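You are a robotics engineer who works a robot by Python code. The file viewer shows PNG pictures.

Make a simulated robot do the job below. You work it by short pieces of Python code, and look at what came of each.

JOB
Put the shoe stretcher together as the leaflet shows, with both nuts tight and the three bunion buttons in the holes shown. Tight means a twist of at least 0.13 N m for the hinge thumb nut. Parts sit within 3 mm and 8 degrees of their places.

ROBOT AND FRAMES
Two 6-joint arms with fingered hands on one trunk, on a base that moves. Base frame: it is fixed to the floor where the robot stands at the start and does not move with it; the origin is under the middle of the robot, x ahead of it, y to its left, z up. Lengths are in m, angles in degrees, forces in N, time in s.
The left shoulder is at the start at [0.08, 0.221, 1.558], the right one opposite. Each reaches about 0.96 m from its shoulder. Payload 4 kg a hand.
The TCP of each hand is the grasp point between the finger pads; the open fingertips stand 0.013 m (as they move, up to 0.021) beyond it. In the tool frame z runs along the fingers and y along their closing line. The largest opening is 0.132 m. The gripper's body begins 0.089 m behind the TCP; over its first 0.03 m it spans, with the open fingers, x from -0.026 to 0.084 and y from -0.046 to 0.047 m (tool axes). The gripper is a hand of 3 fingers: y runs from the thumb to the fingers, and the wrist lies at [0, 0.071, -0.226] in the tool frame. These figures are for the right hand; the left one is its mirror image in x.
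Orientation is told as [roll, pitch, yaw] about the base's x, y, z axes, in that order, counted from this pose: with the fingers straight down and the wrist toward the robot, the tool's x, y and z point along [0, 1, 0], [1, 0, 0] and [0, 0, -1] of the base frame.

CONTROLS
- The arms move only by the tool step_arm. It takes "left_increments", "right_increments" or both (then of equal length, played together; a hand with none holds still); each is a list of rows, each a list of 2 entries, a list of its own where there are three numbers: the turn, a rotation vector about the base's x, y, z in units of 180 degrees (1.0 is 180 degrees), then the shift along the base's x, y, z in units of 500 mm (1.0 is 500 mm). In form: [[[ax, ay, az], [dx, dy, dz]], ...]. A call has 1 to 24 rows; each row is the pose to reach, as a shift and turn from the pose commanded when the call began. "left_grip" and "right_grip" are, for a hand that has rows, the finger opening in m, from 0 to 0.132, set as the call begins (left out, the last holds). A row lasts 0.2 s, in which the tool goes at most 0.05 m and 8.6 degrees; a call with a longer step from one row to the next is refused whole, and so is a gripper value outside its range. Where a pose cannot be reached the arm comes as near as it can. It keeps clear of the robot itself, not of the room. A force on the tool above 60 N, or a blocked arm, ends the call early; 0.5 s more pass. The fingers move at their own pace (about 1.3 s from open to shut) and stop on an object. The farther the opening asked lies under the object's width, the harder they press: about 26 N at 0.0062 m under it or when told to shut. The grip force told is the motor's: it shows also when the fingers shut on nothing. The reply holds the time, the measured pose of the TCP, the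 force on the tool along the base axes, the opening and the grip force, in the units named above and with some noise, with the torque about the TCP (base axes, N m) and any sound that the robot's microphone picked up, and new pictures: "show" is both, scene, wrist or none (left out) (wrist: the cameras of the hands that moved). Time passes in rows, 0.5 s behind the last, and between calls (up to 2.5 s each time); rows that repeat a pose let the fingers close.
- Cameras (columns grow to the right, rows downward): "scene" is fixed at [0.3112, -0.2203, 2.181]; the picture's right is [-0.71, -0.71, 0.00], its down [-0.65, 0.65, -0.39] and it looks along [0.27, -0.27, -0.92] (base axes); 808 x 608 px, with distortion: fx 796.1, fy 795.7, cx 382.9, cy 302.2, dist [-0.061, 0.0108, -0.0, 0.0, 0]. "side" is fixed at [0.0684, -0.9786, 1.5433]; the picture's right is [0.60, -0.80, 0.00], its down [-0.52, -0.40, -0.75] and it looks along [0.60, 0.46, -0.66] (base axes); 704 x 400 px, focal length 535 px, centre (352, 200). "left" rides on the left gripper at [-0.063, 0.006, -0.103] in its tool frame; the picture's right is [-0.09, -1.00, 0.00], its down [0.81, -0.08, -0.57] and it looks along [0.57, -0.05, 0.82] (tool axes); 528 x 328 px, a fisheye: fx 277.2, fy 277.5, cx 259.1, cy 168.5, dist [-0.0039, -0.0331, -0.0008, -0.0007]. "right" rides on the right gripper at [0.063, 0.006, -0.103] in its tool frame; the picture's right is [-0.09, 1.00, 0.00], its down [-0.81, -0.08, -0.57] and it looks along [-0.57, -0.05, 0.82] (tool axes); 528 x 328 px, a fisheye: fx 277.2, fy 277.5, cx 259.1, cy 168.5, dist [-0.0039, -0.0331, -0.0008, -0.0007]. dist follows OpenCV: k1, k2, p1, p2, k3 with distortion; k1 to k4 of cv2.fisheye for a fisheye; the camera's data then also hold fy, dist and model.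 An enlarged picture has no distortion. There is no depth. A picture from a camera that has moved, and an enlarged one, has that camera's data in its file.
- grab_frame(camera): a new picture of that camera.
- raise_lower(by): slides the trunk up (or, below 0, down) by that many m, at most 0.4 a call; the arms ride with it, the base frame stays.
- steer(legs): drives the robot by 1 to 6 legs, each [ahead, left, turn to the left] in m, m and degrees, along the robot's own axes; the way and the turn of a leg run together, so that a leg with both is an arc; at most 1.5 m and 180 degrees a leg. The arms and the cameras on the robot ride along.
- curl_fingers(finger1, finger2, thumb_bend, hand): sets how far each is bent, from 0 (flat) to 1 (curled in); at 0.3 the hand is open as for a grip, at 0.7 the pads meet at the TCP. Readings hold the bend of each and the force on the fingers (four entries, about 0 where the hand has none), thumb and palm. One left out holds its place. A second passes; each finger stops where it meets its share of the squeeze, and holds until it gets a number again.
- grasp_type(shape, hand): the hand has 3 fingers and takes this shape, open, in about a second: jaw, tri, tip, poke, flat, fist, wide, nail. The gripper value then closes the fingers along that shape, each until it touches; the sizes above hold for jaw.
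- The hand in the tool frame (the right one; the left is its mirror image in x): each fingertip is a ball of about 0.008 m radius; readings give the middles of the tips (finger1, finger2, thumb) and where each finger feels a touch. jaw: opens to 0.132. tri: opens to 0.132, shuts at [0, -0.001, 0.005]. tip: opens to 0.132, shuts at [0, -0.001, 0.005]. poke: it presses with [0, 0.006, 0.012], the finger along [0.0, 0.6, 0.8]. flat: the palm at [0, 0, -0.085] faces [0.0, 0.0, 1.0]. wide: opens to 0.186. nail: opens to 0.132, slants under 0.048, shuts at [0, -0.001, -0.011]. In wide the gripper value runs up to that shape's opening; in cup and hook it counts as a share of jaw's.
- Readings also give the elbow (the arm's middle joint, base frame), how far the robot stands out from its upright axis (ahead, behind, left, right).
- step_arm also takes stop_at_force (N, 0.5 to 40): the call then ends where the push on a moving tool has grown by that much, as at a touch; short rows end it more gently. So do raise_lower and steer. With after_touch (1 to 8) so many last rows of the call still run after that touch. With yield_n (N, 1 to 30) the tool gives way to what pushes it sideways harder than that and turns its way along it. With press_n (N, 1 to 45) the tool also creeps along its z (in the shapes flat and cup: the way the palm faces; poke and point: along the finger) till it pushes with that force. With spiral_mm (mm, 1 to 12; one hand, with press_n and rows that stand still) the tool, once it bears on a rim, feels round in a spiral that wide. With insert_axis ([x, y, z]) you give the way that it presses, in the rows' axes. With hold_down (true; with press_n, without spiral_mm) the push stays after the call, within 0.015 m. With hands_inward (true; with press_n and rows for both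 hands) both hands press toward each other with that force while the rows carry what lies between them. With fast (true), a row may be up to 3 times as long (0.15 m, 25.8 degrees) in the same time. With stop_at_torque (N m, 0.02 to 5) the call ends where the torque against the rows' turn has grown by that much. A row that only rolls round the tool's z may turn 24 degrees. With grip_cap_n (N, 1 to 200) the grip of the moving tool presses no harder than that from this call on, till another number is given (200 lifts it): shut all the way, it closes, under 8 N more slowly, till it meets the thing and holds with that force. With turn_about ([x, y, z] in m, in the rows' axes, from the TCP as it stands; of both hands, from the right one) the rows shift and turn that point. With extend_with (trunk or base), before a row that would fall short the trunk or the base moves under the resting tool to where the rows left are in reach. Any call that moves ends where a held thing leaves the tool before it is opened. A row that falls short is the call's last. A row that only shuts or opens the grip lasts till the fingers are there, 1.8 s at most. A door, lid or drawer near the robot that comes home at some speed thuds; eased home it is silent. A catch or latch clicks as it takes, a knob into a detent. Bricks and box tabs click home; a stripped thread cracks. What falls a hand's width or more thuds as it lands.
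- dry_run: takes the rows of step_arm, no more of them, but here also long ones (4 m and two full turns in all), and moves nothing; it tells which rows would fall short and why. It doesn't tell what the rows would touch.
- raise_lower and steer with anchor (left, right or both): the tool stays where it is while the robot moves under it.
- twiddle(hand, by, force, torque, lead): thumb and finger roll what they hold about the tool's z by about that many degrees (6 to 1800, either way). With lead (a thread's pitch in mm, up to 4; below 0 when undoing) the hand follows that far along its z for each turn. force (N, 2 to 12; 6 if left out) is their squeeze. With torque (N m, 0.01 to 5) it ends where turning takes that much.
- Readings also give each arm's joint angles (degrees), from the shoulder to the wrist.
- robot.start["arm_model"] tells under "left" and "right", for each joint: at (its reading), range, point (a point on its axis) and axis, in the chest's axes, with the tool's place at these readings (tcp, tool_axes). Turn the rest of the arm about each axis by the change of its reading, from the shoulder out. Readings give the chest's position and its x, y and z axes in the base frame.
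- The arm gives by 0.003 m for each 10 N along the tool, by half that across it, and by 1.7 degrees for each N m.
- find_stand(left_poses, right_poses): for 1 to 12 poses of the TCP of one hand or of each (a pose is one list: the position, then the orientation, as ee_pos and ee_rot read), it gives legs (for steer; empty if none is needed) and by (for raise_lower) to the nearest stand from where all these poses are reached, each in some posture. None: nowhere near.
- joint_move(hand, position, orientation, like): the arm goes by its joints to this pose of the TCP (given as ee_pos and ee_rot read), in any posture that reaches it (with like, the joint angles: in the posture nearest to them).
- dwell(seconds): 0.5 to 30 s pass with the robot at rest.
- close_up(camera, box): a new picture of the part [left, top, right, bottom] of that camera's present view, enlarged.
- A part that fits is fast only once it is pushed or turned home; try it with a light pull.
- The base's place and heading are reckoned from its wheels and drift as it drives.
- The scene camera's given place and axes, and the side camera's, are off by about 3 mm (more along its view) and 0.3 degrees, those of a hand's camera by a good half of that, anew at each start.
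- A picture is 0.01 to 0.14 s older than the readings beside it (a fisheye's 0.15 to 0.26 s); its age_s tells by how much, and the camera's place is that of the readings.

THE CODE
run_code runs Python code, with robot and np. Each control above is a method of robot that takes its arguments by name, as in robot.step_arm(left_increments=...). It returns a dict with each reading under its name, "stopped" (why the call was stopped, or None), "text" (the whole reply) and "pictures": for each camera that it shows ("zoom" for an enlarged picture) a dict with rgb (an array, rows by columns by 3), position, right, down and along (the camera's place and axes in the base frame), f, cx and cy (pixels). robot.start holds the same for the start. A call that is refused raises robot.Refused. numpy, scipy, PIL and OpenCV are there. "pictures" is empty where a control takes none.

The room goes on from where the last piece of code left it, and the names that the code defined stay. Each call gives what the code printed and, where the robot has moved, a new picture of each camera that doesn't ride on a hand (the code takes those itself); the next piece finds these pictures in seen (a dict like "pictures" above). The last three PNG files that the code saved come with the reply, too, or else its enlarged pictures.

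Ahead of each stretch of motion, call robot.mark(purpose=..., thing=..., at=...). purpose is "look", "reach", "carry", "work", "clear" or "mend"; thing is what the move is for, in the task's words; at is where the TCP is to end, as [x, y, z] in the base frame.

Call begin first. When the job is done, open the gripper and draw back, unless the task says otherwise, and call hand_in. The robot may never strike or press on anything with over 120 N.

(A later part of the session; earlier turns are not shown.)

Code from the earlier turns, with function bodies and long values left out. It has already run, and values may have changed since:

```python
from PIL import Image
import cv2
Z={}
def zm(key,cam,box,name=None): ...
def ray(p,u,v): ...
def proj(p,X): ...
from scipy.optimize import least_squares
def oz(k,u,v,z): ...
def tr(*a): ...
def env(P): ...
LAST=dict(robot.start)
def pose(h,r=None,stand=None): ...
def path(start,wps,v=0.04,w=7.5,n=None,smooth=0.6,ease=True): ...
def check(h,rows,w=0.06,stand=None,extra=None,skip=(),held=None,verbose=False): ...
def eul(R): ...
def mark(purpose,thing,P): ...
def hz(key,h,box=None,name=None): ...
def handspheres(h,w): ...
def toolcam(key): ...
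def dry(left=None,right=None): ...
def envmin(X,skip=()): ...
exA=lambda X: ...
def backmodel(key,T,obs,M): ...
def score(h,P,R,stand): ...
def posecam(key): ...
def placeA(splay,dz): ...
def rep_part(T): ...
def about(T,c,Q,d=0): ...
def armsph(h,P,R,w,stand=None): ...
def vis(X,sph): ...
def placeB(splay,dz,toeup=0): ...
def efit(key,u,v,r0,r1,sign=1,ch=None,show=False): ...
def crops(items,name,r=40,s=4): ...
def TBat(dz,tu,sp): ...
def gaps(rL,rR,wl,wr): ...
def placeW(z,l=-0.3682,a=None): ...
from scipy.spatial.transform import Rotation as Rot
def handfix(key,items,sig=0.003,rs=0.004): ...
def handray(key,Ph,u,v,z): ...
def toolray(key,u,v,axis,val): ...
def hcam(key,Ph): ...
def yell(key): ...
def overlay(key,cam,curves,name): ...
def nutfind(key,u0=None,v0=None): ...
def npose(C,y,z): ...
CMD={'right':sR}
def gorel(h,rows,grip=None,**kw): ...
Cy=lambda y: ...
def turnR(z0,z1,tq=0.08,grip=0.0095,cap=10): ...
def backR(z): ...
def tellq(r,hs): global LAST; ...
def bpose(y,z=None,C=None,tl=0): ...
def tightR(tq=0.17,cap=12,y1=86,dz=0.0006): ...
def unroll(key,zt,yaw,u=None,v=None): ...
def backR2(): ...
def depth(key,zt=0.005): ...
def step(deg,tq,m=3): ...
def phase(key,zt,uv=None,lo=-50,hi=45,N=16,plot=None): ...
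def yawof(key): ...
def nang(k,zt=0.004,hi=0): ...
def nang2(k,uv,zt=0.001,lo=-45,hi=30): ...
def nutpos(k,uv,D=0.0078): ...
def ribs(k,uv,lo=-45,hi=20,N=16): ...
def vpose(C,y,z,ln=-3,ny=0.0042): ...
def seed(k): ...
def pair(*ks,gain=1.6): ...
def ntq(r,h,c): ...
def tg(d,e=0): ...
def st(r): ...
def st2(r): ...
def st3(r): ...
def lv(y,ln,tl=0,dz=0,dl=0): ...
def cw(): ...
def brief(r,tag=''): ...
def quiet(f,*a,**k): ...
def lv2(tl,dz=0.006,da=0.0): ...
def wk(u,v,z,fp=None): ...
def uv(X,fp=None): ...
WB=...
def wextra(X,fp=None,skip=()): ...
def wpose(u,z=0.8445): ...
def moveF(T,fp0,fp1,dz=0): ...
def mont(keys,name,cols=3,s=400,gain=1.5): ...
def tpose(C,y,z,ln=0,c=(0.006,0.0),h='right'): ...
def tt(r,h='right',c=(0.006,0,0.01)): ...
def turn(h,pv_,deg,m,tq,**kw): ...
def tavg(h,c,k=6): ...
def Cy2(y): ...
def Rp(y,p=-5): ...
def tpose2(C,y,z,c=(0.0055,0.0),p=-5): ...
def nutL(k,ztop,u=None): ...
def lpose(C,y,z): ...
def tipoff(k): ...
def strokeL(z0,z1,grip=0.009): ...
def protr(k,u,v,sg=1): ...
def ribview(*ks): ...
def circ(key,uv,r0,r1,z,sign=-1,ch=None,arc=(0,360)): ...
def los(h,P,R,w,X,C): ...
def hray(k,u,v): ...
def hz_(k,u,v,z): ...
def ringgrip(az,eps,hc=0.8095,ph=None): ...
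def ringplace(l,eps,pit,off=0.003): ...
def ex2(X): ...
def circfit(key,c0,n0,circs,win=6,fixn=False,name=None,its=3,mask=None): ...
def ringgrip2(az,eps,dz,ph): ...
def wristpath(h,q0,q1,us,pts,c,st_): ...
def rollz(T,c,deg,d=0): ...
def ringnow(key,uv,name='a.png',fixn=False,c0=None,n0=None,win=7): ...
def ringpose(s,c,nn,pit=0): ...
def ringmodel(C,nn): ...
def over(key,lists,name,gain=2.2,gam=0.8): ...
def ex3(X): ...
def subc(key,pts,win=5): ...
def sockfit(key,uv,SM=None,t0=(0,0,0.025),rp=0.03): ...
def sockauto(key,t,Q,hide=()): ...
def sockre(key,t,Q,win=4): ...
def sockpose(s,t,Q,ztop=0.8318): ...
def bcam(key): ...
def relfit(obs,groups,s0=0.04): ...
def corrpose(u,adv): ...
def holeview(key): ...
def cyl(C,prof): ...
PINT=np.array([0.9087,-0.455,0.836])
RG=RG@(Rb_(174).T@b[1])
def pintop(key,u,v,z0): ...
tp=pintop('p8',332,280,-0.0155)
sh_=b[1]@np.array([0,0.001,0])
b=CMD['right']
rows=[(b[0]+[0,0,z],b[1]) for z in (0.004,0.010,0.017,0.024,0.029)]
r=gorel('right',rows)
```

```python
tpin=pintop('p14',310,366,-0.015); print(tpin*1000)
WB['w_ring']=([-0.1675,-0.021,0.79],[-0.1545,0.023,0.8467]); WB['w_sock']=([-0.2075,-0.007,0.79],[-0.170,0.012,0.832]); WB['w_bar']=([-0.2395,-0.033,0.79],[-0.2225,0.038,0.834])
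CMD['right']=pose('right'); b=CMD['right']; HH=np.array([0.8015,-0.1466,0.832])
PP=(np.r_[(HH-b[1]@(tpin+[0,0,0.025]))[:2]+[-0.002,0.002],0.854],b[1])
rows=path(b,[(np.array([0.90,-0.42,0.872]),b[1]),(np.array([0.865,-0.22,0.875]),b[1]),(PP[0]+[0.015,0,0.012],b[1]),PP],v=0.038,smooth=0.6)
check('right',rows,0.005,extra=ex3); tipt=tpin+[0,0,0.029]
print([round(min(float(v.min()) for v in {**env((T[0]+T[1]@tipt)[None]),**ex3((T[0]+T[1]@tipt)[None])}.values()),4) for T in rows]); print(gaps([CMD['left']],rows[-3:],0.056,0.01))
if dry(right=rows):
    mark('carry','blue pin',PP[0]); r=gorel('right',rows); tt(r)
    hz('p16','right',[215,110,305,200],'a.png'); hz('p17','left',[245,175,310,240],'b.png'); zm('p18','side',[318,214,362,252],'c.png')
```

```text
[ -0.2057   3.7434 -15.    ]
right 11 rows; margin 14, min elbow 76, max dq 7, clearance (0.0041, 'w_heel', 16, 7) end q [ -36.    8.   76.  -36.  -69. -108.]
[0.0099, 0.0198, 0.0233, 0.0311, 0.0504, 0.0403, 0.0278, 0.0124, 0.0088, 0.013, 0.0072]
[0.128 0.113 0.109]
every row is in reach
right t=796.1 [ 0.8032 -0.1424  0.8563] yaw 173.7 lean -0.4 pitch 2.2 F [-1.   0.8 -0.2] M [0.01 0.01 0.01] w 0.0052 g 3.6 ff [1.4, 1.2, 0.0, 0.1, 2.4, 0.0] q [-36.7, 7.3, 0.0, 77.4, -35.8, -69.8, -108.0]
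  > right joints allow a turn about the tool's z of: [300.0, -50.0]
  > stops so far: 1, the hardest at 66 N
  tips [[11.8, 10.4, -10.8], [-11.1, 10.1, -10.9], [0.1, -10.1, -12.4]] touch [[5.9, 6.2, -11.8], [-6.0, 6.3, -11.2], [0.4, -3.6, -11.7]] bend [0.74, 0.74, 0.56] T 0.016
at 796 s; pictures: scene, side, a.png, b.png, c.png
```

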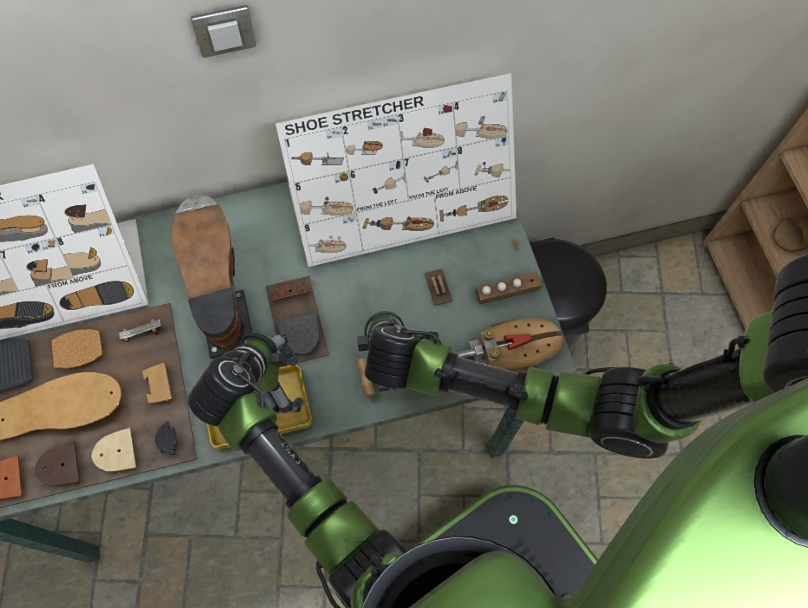

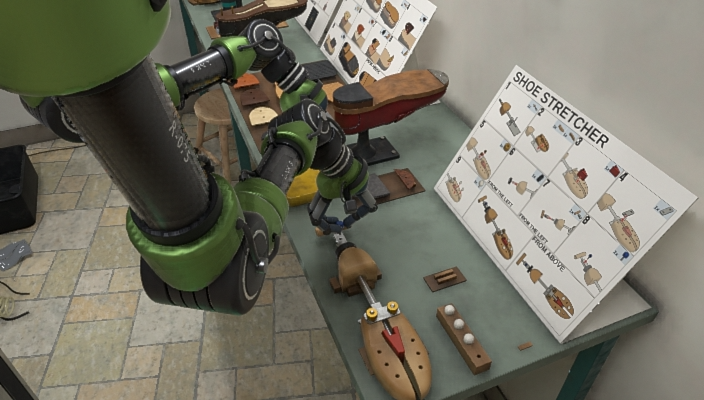

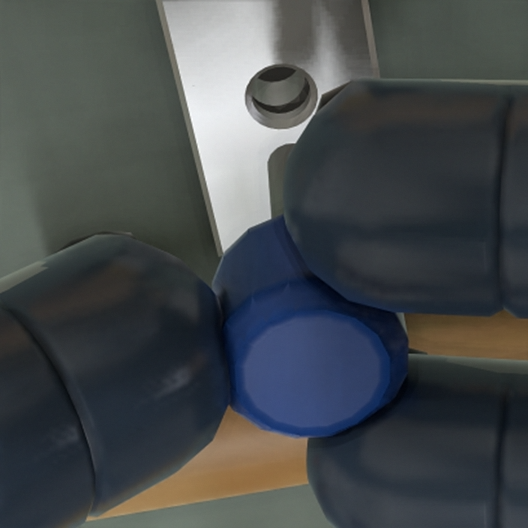

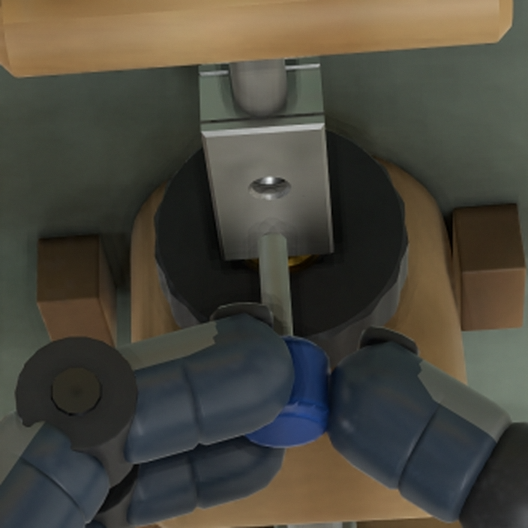

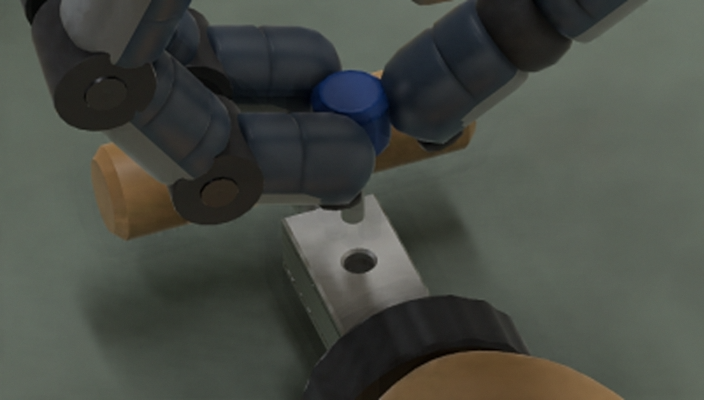

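```python
def reltri(ref,items):
    "items: (key, ref uv, target uv). returns the target's place, each camera shifted so that ref fits"
    cams=[(bcam(k),np.array(a_,float),np.array(b_,float)) for k,a_,b_ in items]
    def f(X): return np.concatenate([(proj(c,X[None])[0]-proj(c,ref[None])[0]-(b_-a_))*((ref-c['position'])@c['along'])/c['f']*1000 for c,a_,b_ in cams])
    s=least_squares(f,ref+[0,0,0.01],x_scale=1e-3); print('rel mm',((s.x-ref)*1000).round(2),'res mm',s.fun.round(2)); return s.x
hz('p19','left',[260,190,300,230],'a.png')
tipW=reltri(HH,[('p17',(270,187),(272,239)),('p18',(359,260),(354,215.5)),('p16',(281.5,96),(295,166))])
topW=reltri(HH,[('p18',(359,260),(350,92)),('p16',(281.5,96),(310,366)),('p17',(270,187),(286,427))])
d=topW-tipW; print('len',np.linalg.norm(d),'tilt deg',np.degrees(d[:2]/d[2]))
```

```text
rel mm [-0.18  1.81  9.73] res mm [-0.14 -0.04 -0.09 -0.16 -0.2  -0.14]
rel mm [ 0.11  2.1  39.19] res mm [ 0.3  -0.01 -0.05  0.08 -0.35 -0.03]
len 0.029458025246250033 tilt deg [0.5752 0.575 ]
at 796 s; pictures: a.png
```

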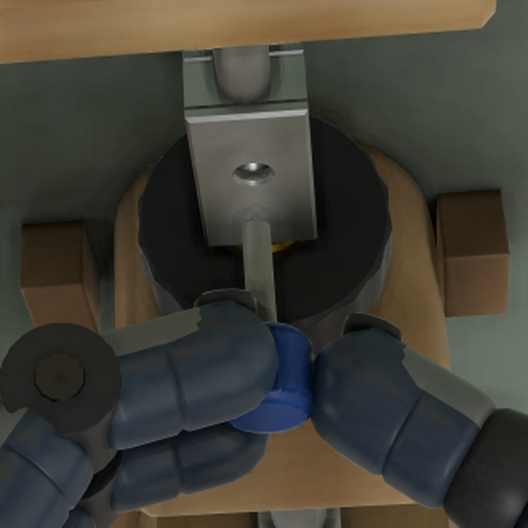

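```python
b=CMD['right']; dl=np.array([0.0001,-0.00185,0])
rows=[(b[0]+dl*u-[0,0,z],b[1]) for u,z in ((0.7,0.003),(1,0.0065),(1,0.008))]
mark('carry','blue pin',b[0]+dl-[0,0,0.027]); r=gorel('right',rows,stop_at_force=2)
hz('p20','right',[215,110,305,200],'a.png'); hz('p21','left',[245,175,310,240],'b.png'); zm('p22','side',[318,214,362,252],'c.png')
```

```text
right t=797.1 [ 0.8025 -0.1458  0.847 ] yaw 173.7 lean -0.4 pitch 2.3 F [ 0.8 -0.1  0.2] M [ 0.   -0.02 -0.02] w 0.0052 g 3.2 ff [1.6, 1.9, 0.0, 0.0, 2.3, 0.0] q [-36.4, 7.4, 0.0, 75.7, -36.1, -68.3, -107.2]
  > right joints allow a turn about the tool's z of: [300.0, -50.0]
  > stops so far: 1, the hardest at 66 N
at 797 s; pictures: scene, side, a.png, b.png, c.png
```

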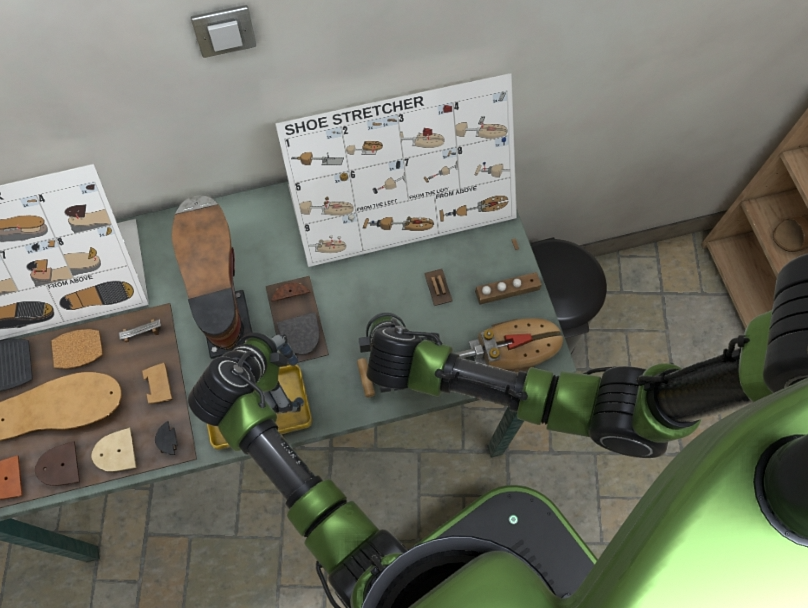

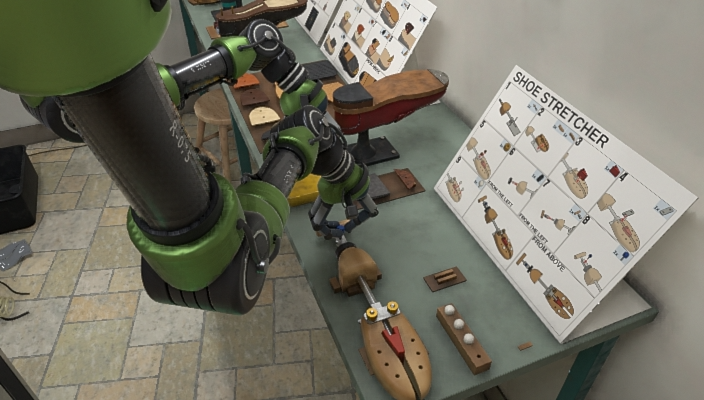

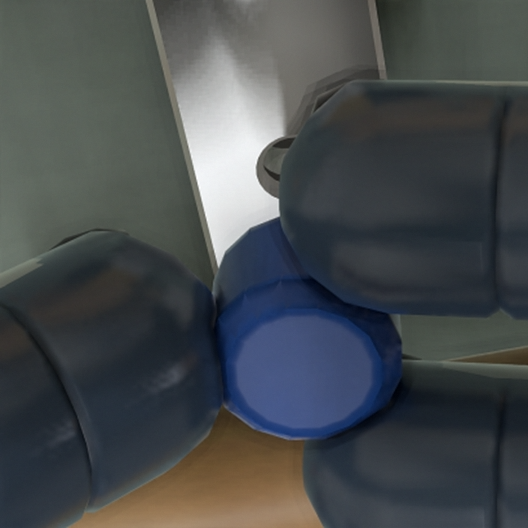

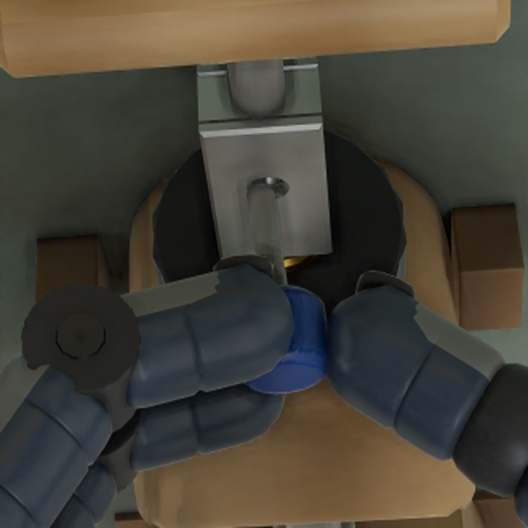

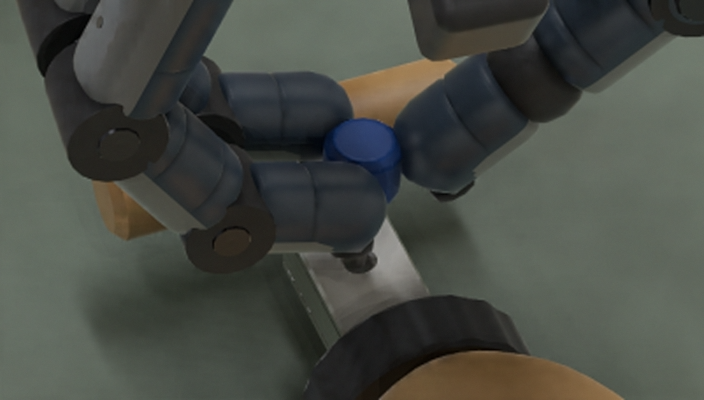

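```python
z=hz('p23','left',[262,185,294,217]); Image.fromarray(np.clip(z['rgb']*1.7,0,255).astype(np.uint8)).save('a.png')
topW=reltri(HH,[('p22',(359,260),(362.5,141)),('p20',(294,167),(304,369)),('p21',(268,187),(285,373))])
tipW=reltri(HH,[('p22',(359,260),(355,256)),('p21',(268,187),(263,193))])
```

```text
rel mm [ 0.77 -0.66 29.95] res mm [-0.12 -0.24 -0.19 -0.18 -0.13 -0.03]
rel mm [-0.73  0.18  1.09] res mm [-0.06  0.02  0.06  0.01]
at 797 s; pictures: a.png
```

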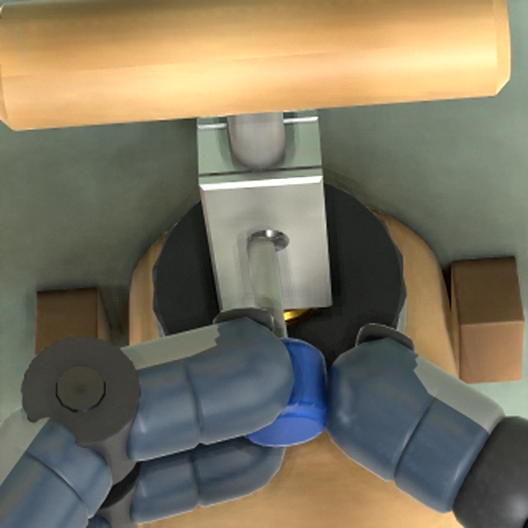

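```python
b=CMD['right']; P,R=pose('right'); tipc=b[0]+b[1]@tpin+(tipW-topW)
d=(topW-tipW)/np.linalg.norm(topW-tipW); rv=np.cross(d,[0,0,1.])*0.8
T=about(b,tipc,Rot.from_rotvec(rv).as_matrix(),np.array([0.0005,-0.0001,0])); print(T[0]-b[0],eul(T[1]))
rows=[(T[0]-[0,0,z],T[1]) for z in (0,0.0015,0.003,0.005,0.008,0.011,0.014,0.016,0.0175)]
r=gorel('right',rows,stop_at_force=2.5); tt(r)
hz('p24','right',[215,110,305,200],'a.png'); hz('p25','left',[245,175,310,240],'b.png'); zm('p26','side',[318,214,362,252],'c.png')
```

```text
[-0.0001  0.0002  0.0002] yaw 173.7 lean 0.9 pitch -0.1
right t=799.9 [ 0.8027 -0.1467  0.8283] yaw 173.8 lean 0.8 pitch 0.3 F [0.9 1.5 1.1] M [ 0.02  0.05 -0.01] w 0.005 g 2.6 ff [1.3, 2.0, 0.0, 0.1, 2.8, 0.1] q [-37.7, 8.0, 0.0, 71.4, -39.7, -66.4, -103.3]
  > right joints allow a turn about the tool's z of: [290.0, -50.0]
  > stops so far: 1, the hardest at 66 N
  tips [[11.8, 10.4, -10.8], [-11.3, 10.8, -11.3], [-0.2, -12.2, -11.9]] touch [[6.2, 5.6, -12.1], [-6.8, 5.2, -10.4], [0.2, -3.9, -11.8]] bend [0.74, 0.74, 0.56] T -0.014
at 800 s; pictures: scene, side, a.png, b.png, c.png
```

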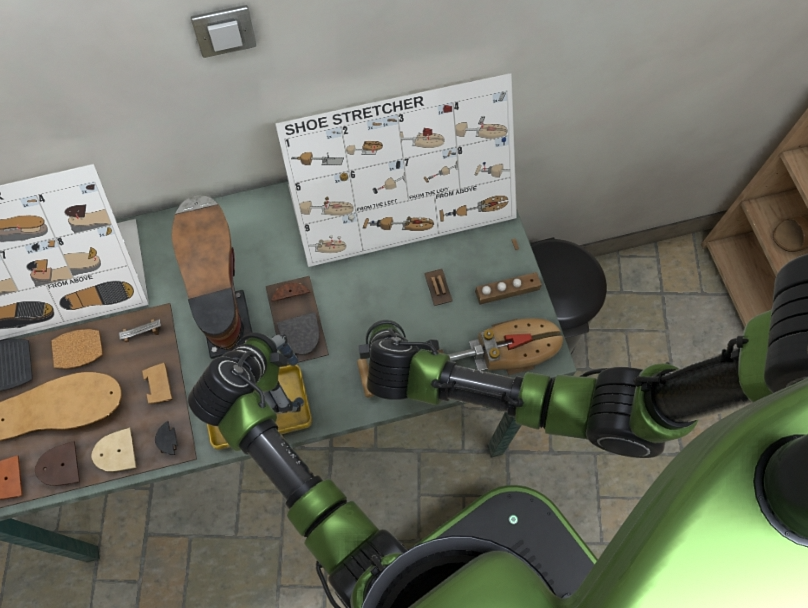

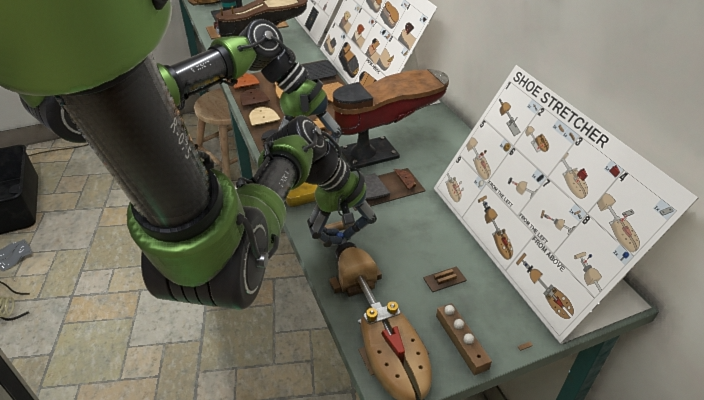

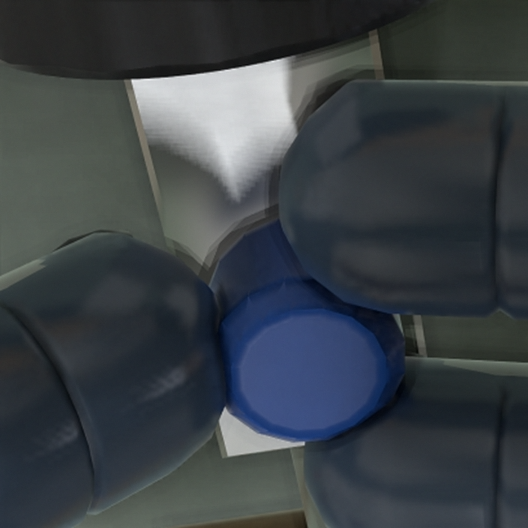

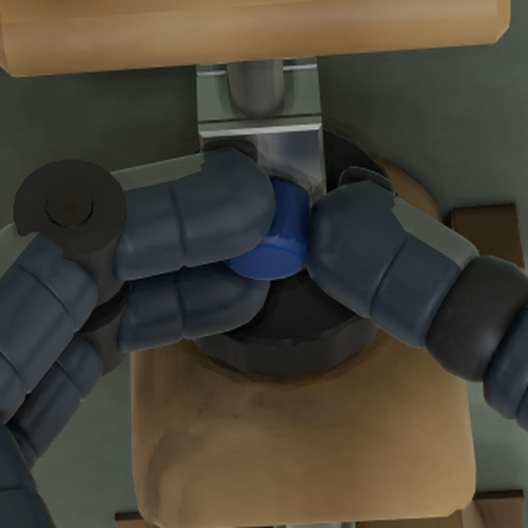

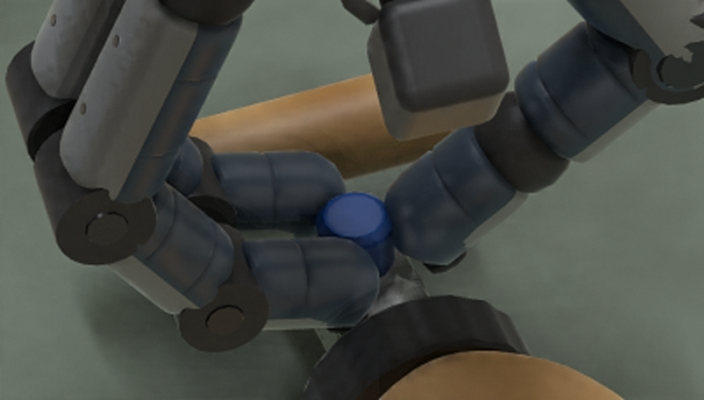

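```python
topW=reltri(HH,[('p26',(359,260),(355,214.5)),('p25',(268,187),(267,260))])
z=hz('p27','left',[262,185,294,217]); Image.fromarray(np.clip(z['rgb']*1.7,0,255).astype(np.uint8)).resize((900,900),Image.LANCZOS).save('a.png'); print(LAST['text'][-300:])
```

```text
rel mm [-0.76 -0.44 12.02] res mm [-0.02  0.01  0.02  0.  ]

trunk travel left (down, up): [-0.775, 0.065]
robot x, y, heading: [0.1538, -0.4606, -9.9]
stands out: [0.607, 0.29, 0.327, 0.32]
chest position: [0.1559, -0.4557, 1.5232]
chest axes: [[0.9858, -0.1678, -0.0022], [0.1678, 0.9858, -0.0006], [0.0022, 0.0003, 1.0]]
stops so far: 1, the hardest at 66 N
at 800 s; pictures: a.png
```

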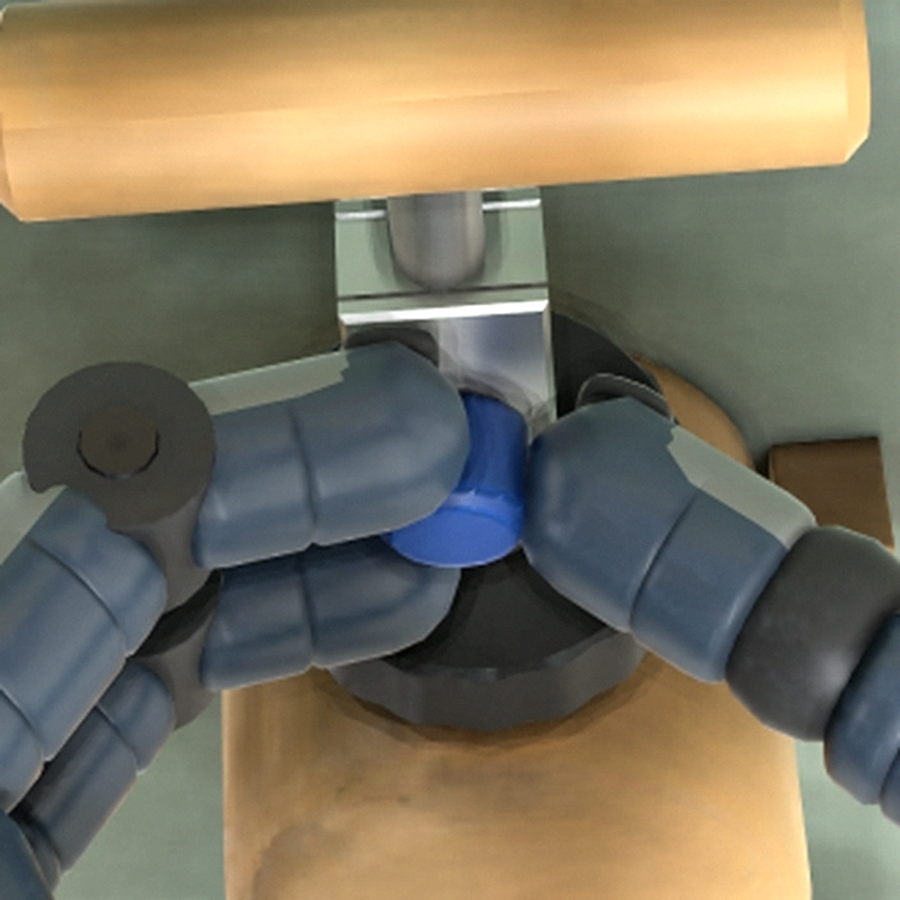

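```python
def overrel(key,ref,uv,lists,name,crop,k=4,gain=1.8):
    c=bcam(key); off=np.array(uv,float)-proj(c,ref[None])[0]; im=np.clip(Z[key]['rgb'][crop[1]:crop[3],crop[0]:crop[2]]*gain,0,255).astype(np.uint8); im=cv2.resize(im,None,fx=k,fy=k,interpolation=cv2.INTER_CUBIC)
    for L,col in zip(lists,[(255,0,0),(0,255,0),(255,0,255),(0,200,255),(255,255,0)]*3):
        for p in (proj(c,L)+off-crop[:2]+0.5)*k: cv2.circle(im,(int(p[0]),int(p[1])),1,col,-1)
    if name: Image.fromarray(im).save(name)
    return im
T0=HH+np.array([0.11,2.1,39.19])/1000
i1=overrel('p17',HH,(270,187),cyl(T0,[(0.0048,T0[2]),(0.0069,T0[2]-0.002),(0.0069,T0[2]-0.010),(0.0069,T0[2]-0.012)]),None,(220,300,350,460))
i2=overrel('p25',HH,(268,187),cyl(topW,[(0.0048,topW[2]),(0.0069,topW[2]-0.002),(0.0069,topW[2]-0.010),(0.0069,topW[2]-0.012)]),None,(205,140,335,300))
Image.fromarray(np.hstack([i1,i2])).save('a.png')
```

```text
at 800 s; pictures: a.png
```

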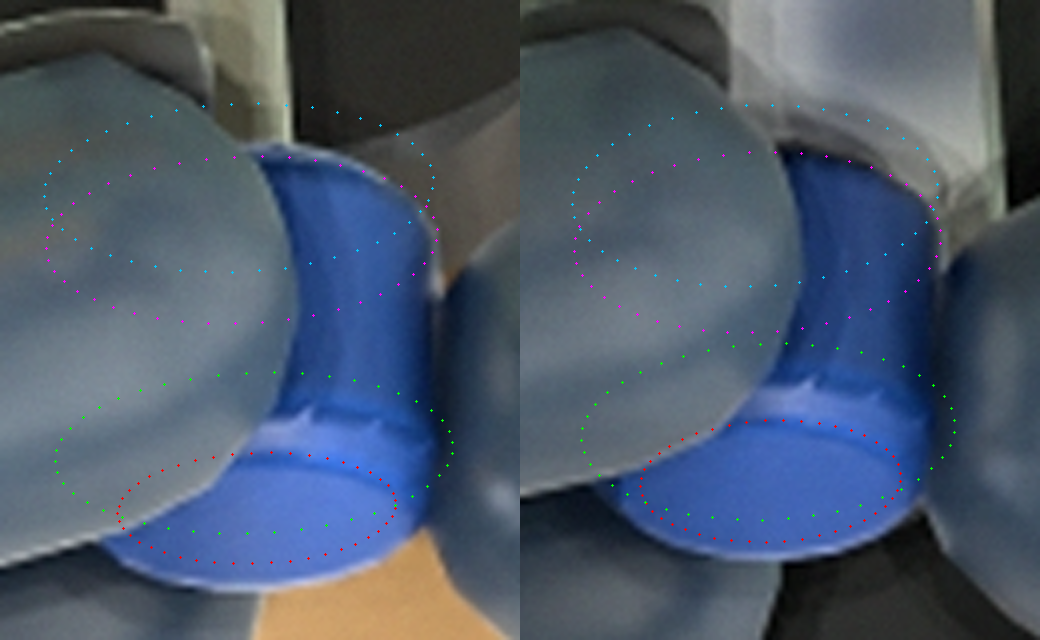

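```python
b=CMD['right']; rows=[(b[0]+[0,0.0003,-z],b[1]) for z in (0.0008,0.0016)]
mark('work','blue pin',rows[-1][0]); r=gorel('right',rows,stop_at_force=4); tt(r)
hz('p28','left',[245,175,310,240],'b.png'); zm('p29','side',[318,214,362,252],'c.png')
i2=overrel('p28',HH,(268,187),cyl(topW,[(0.0048,topW[2]),(0.0069,topW[2]-0.002),(0.0069,topW[2]-0.010),(0.0069,topW[2]-0.012)]),None,(205,140,335,300)); i1=overrel('p25',HH,(268,187),cyl(topW,[(0.0048,topW[2])]),None,(205,140,335,300)); Image.fromarray(np.hstack([i1,i2])).save('a.png')
```

```text
right t=800.6 [ 0.8033 -0.1475  0.8293] yaw 173.8 lean 0.8 pitch 0.3 F [0.5 1.  2.1] M [0.01 0.01 0.01] w 0.0051 g 3.6 ff [1.2, 2.7, 0.0, 0.0, 2.8, 0.1] q [-37.6, 8.1, 0.0, 71.1, -39.7, -66.2, -103.3]
  > right joints allow a turn about the tool's z of: [290.0, -50.0]
  > stops so far: 1, the hardest at 66 N
  tips [[11.8, 10.4, -10.8], [-11.8, 9.0, -11.2], [0.0, -11.8, -12.0]] touch [[6.0, 5.3, -11.8], [-8.1, 6.9, -9.3], [0.3, -4.4, -12.6]] bend [0.74, 0.74, 0.56] T 0.008
at 801 s; pictures: scene, side, b.png, c.png, a.png
```

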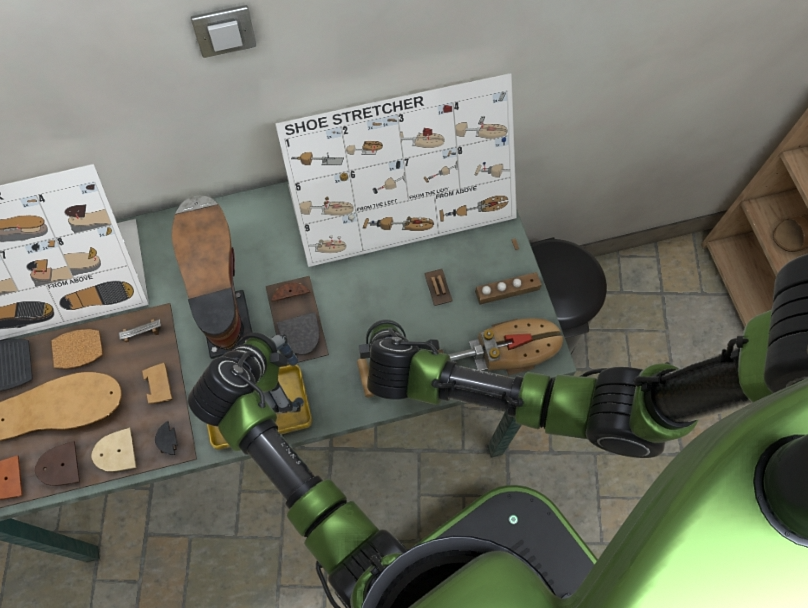

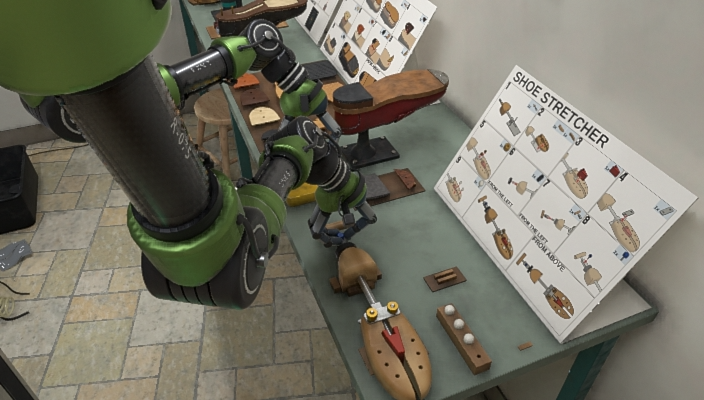

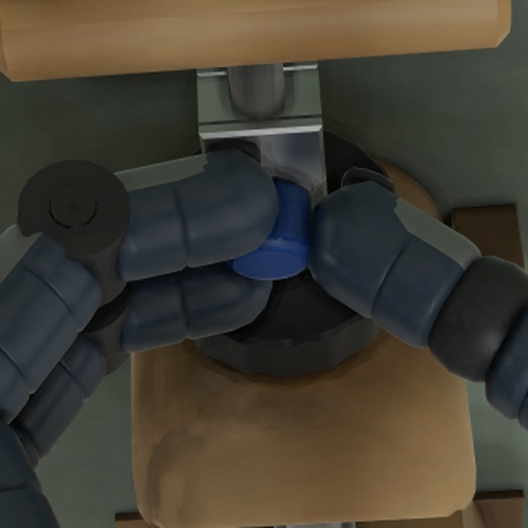

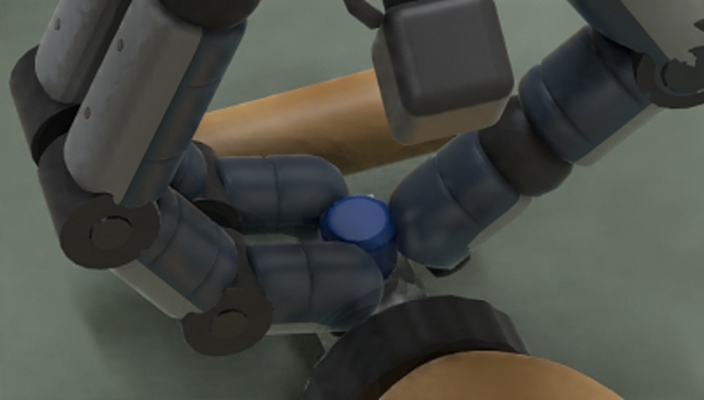

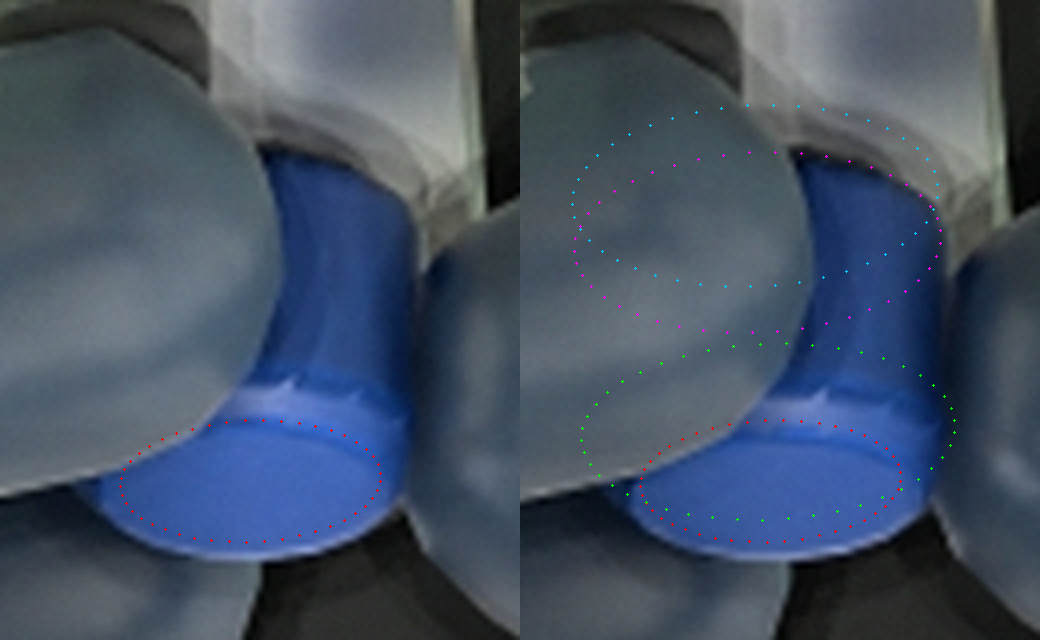

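```python
b=CMD['right']; BT={'b3':np.array([0.909,-0.425,0.835]),'b2':np.array([0.909,-0.395,0.835]),'b1':np.array([0.909,-0.365,0.835])}
RBt=RG.copy(); gp=np.array([-0.0005,0.0042,-0.0115])
PB=(BT['b3']+[-0.0012,0.0026,0.008]-RBt@gp,RBt)
rows=[(b[0]+[0,0,0.0015],b[1]),(b[0]+[0,0,0.003],b[1])]; rows+=path(rows[-1],[(b[0]+[0.002,0,0.035],b[1]),(np.array([0.865,-0.21,0.872]),RBt),(np.array([0.905,-0.39,0.858]),RBt),PB],v=0.038,smooth=0.5)
hs=handspheres
def handspheres(h,w):
    S=hs(h,w)
    if h=='right' and NAIL:
        for i0,sg in ((11,1),(17,1),(23,-1)):
            yt=w/2+0.008; S[i0+5,1:3]=(sg*yt,-0.0105); S[i0+4,1:3]=(sg*(yt+0.011),-0.0165); S[i0+3,1:3]=(sg*(yt+0.022),-0.0225)
    return S
NAIL=True
check('right',rows[3:],0.017,extra=ex3)
if dry(right=rows):
    mark('clear','blue pin',b[0]+[0,0,0.035]); r=gorel('right',rows[:4],0.017); mark('reach','bunion button',PB[0]); r=gorel('right',rows[4:]); tt(r)
    hz('q1','right',[215,105,315,205],'a.png'); hz('q2','left',[245,175,310,240],'b.png'); zm('q3','side',[318,214,362,252],'c.png')
```

```text
right 10 rows; margin 18, min elbow 79, max dq 6, clearance (-0.0025, 'rack', 22, 9) end q [   8.   -3.   85.  -15.  -47. -154.]
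every row is in reach
right t=801.8 [ 0.8193 -0.1657  0.8651] yaw 173.7 lean 0.7 pitch 0.9 F [ 0.5  0.6 -0.2] M [ 0.    0.   -0.01] w 0.0169 g 0.2 ff [0.0, 0.1, 0.0, 0.0, 0.0, 0.0] q [-33.9, 5.7, 0.0, 80.6, -36.5, -69.5, -111.3]
  > right joints allow a turn about the tool's z of: [90.0, -40.0]
  > stops so far: 1, the hardest at 66 N
right t=804.9 [ 0.9107 -0.422   0.832 ] yaw 174.1 lean -0.2 pitch 2.6 F [-0.8  0.1 -0.8] M [ 0.01 -0.    0.01] w 0.017 g 0.0 ff [0.1, 0.0, 0.1, 0.0, 0.0, 0.1] q [7.7, -4.0, 0.0, 86.2, -15.6, -47.4, -154.0]
  > right joints allow a turn about the tool's z of: [140.0, -10.0]
  > stops so far: 1, the hardest at 66 N
  tips [[12.7, 15.4, -10.3], [-11.4, 16.2, -10.7], [-0.1, -18.4, -11.6]] touch [] bend [0.71, 0.71, 0.5] T 0.015
at 805 s; pictures: scene, side, a.png, b.png, c.png
```

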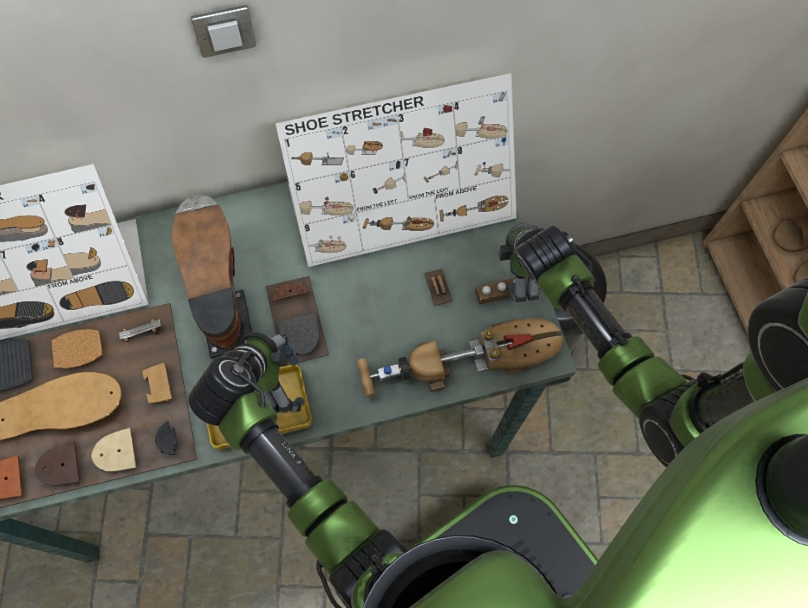

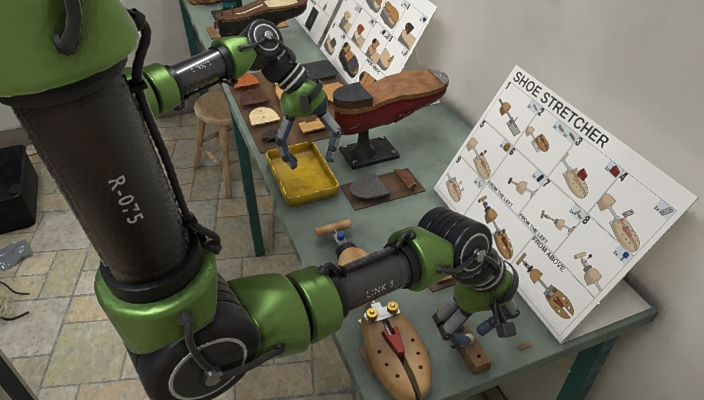

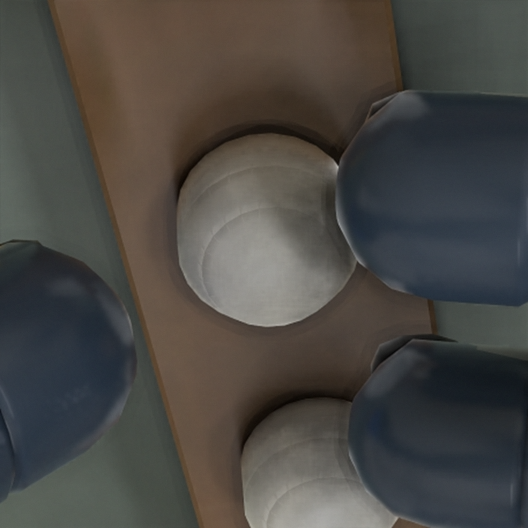

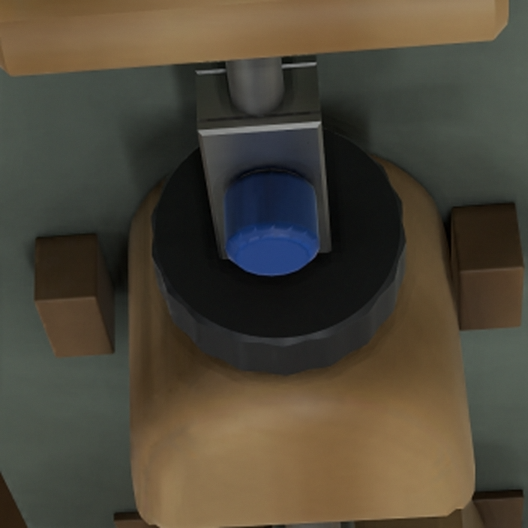

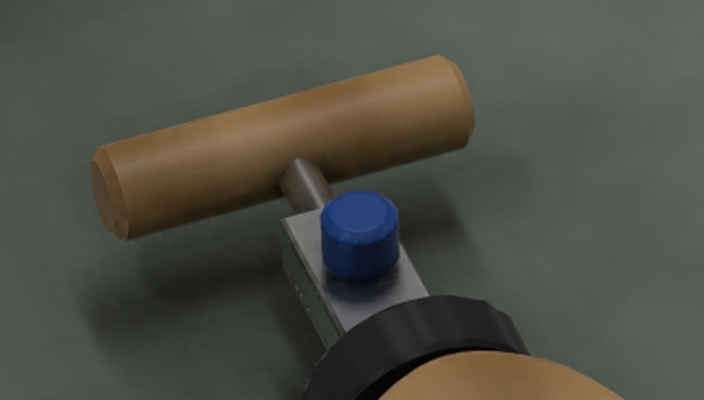

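```python
topW=reltri(HH,[('q3',(359,260),(360,213)),('q2',(267,187),(271,256))])
i1=overrel('q2',HH,(267,187),cyl(topW,[(0.0048,topW[2]),(0.0069,topW[2]-0.001),(0.0069,HH[2]+0.001),(0.0059,HH[2])]),None,(205,140,335,300),gain=2.2)
i2=overrel('q3',HH,(359,260),cyl(topW,[(0.0048,topW[2]),(0.0069,topW[2]-0.001),(0.0069,HH[2]+0.001),(0.0059,HH[2])]),None,(295,170,425,330),gain=2.0)
Image.fromarray(np.hstack([i1,i2])).save('a.png')
zm('q4','scene',[500,312,566,372],'b.png'); zm('q5','side',[366,335,436,400],'c.png')
```

```text
rel mm [ 0.18 -0.08 11.65] res mm [-0.16  0.05  0.17  0.03]
at 805 s; pictures: a.png, b.png, c.png
```

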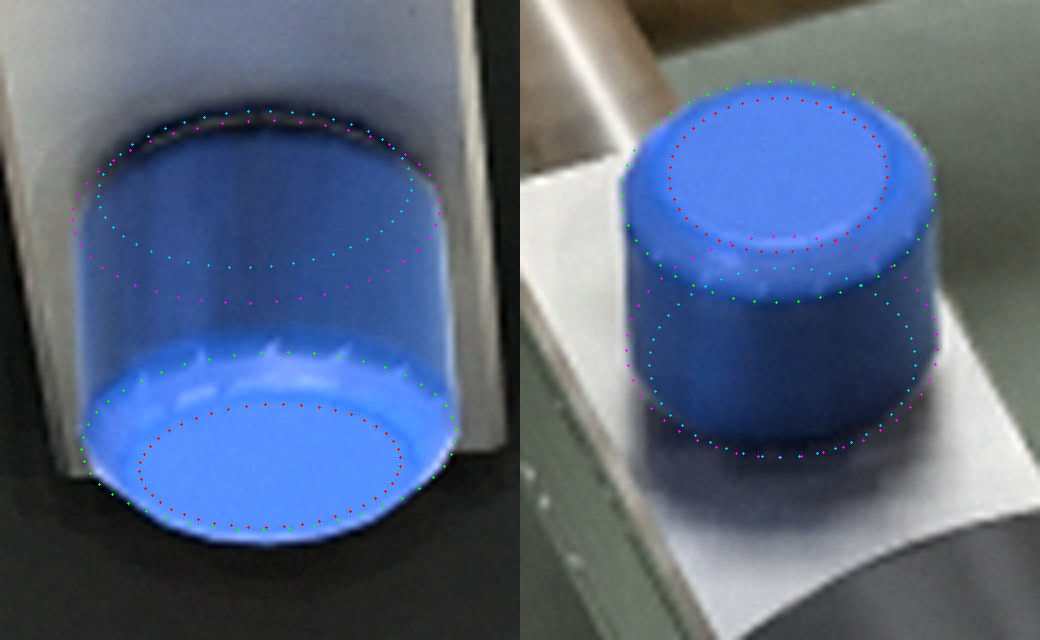

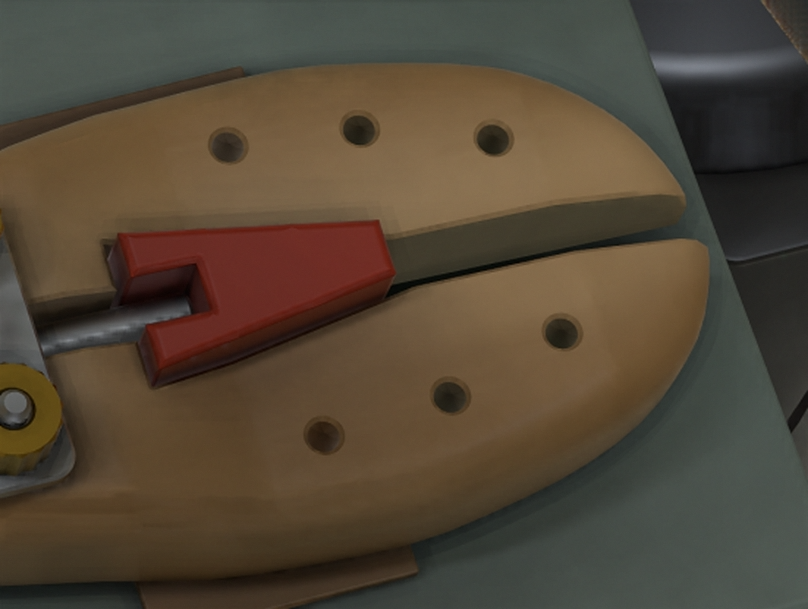

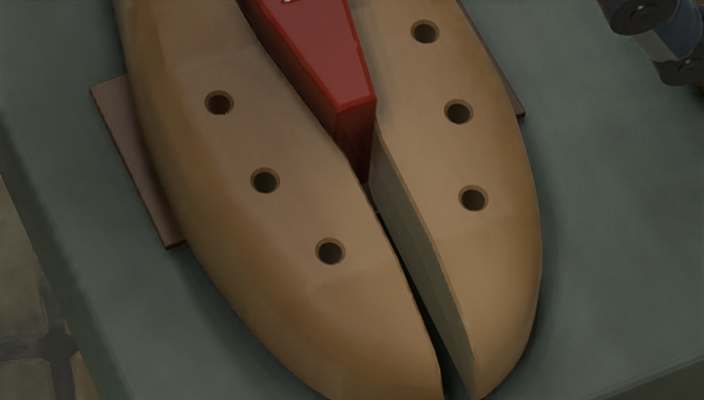

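```python
HO={}
for nm,a_ in (('A1',(228,145.5,425,32)),('A2',(360,129,458,111)),('A3',(494,138,473,198)),('B1',(324,436,219,102)),('B2',(450.5,396,265,180)),('B3',(562,331,330,250.5))):
    HO[nm],e=tr('q4',a_[0],a_[1],'q5',a_[2],a_[3]); print(nm,HO[nm].round(4),e)
wt_,e=tr('q4',381,221,'q5',375,98); print('wedge tip far',wt_,e)
WC=[oz('q4',u,v,wt_[2]) for u,v in [(118,233),(381,221),(393,271),(157,373)]]; print(np.round(WC,4))
circ('q4',(228,145.5),16,25,HO['A1'][2],sign=1); circ('q4',(360,129),10,17,HO['A2'][2]-0.0008,sign=1)
C3=np.array([0.909,-0.425,0]); prof=[(0.0059,0.8335),(0.008,0.8295),(0.008,0.8262)]
i1=overrel('pn2',PINT,(373,242),cyl(C3,prof),None,(180,25,325,180),gain=1.3); i2=overrel('pn1',PINT,(503,275),cyl(C3,prof),None,(197,280,342,435),gain=1.2); Image.fromarray(np.hstack([i1,i2])).save('a.png')
z=zm('lfI','scene',[352,211,372,226],'b.png')
```

```text
A1 [ 0.8257 -0.3951  0.8305] [0.03, 0.03]
A2 [ 0.8226 -0.419   0.831 ] [0.08, 0.08]
A3 [ 0.8148 -0.4418  0.8309] [0.05, 0.05]
B1 [ 0.7689 -0.3941  0.8307] [0.11, 0.11]
B2 [ 0.7703 -0.4182  0.8307] [0.07, 0.07]
B3 [ 0.7767 -0.4414  0.8309] [0.03, 0.03]
wedge tip far [ 0.8015 -0.4139  0.8417] [0.07, 0.07]
[[ 0.8111 -0.3679  0.8417]
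 [ 0.8014 -0.4139  0.8417]
 [ 0.7919 -0.4129  0.8417]
 [ 0.7842 -0.3664  0.8417]]
q4 centre [ 0.8258 -0.3951] D 7.28 mm res 0.04
q4 centre [ 0.8226 -0.4189] D 5.68 mm res 0.03
at 805 s; pictures: a.png, b.png
```

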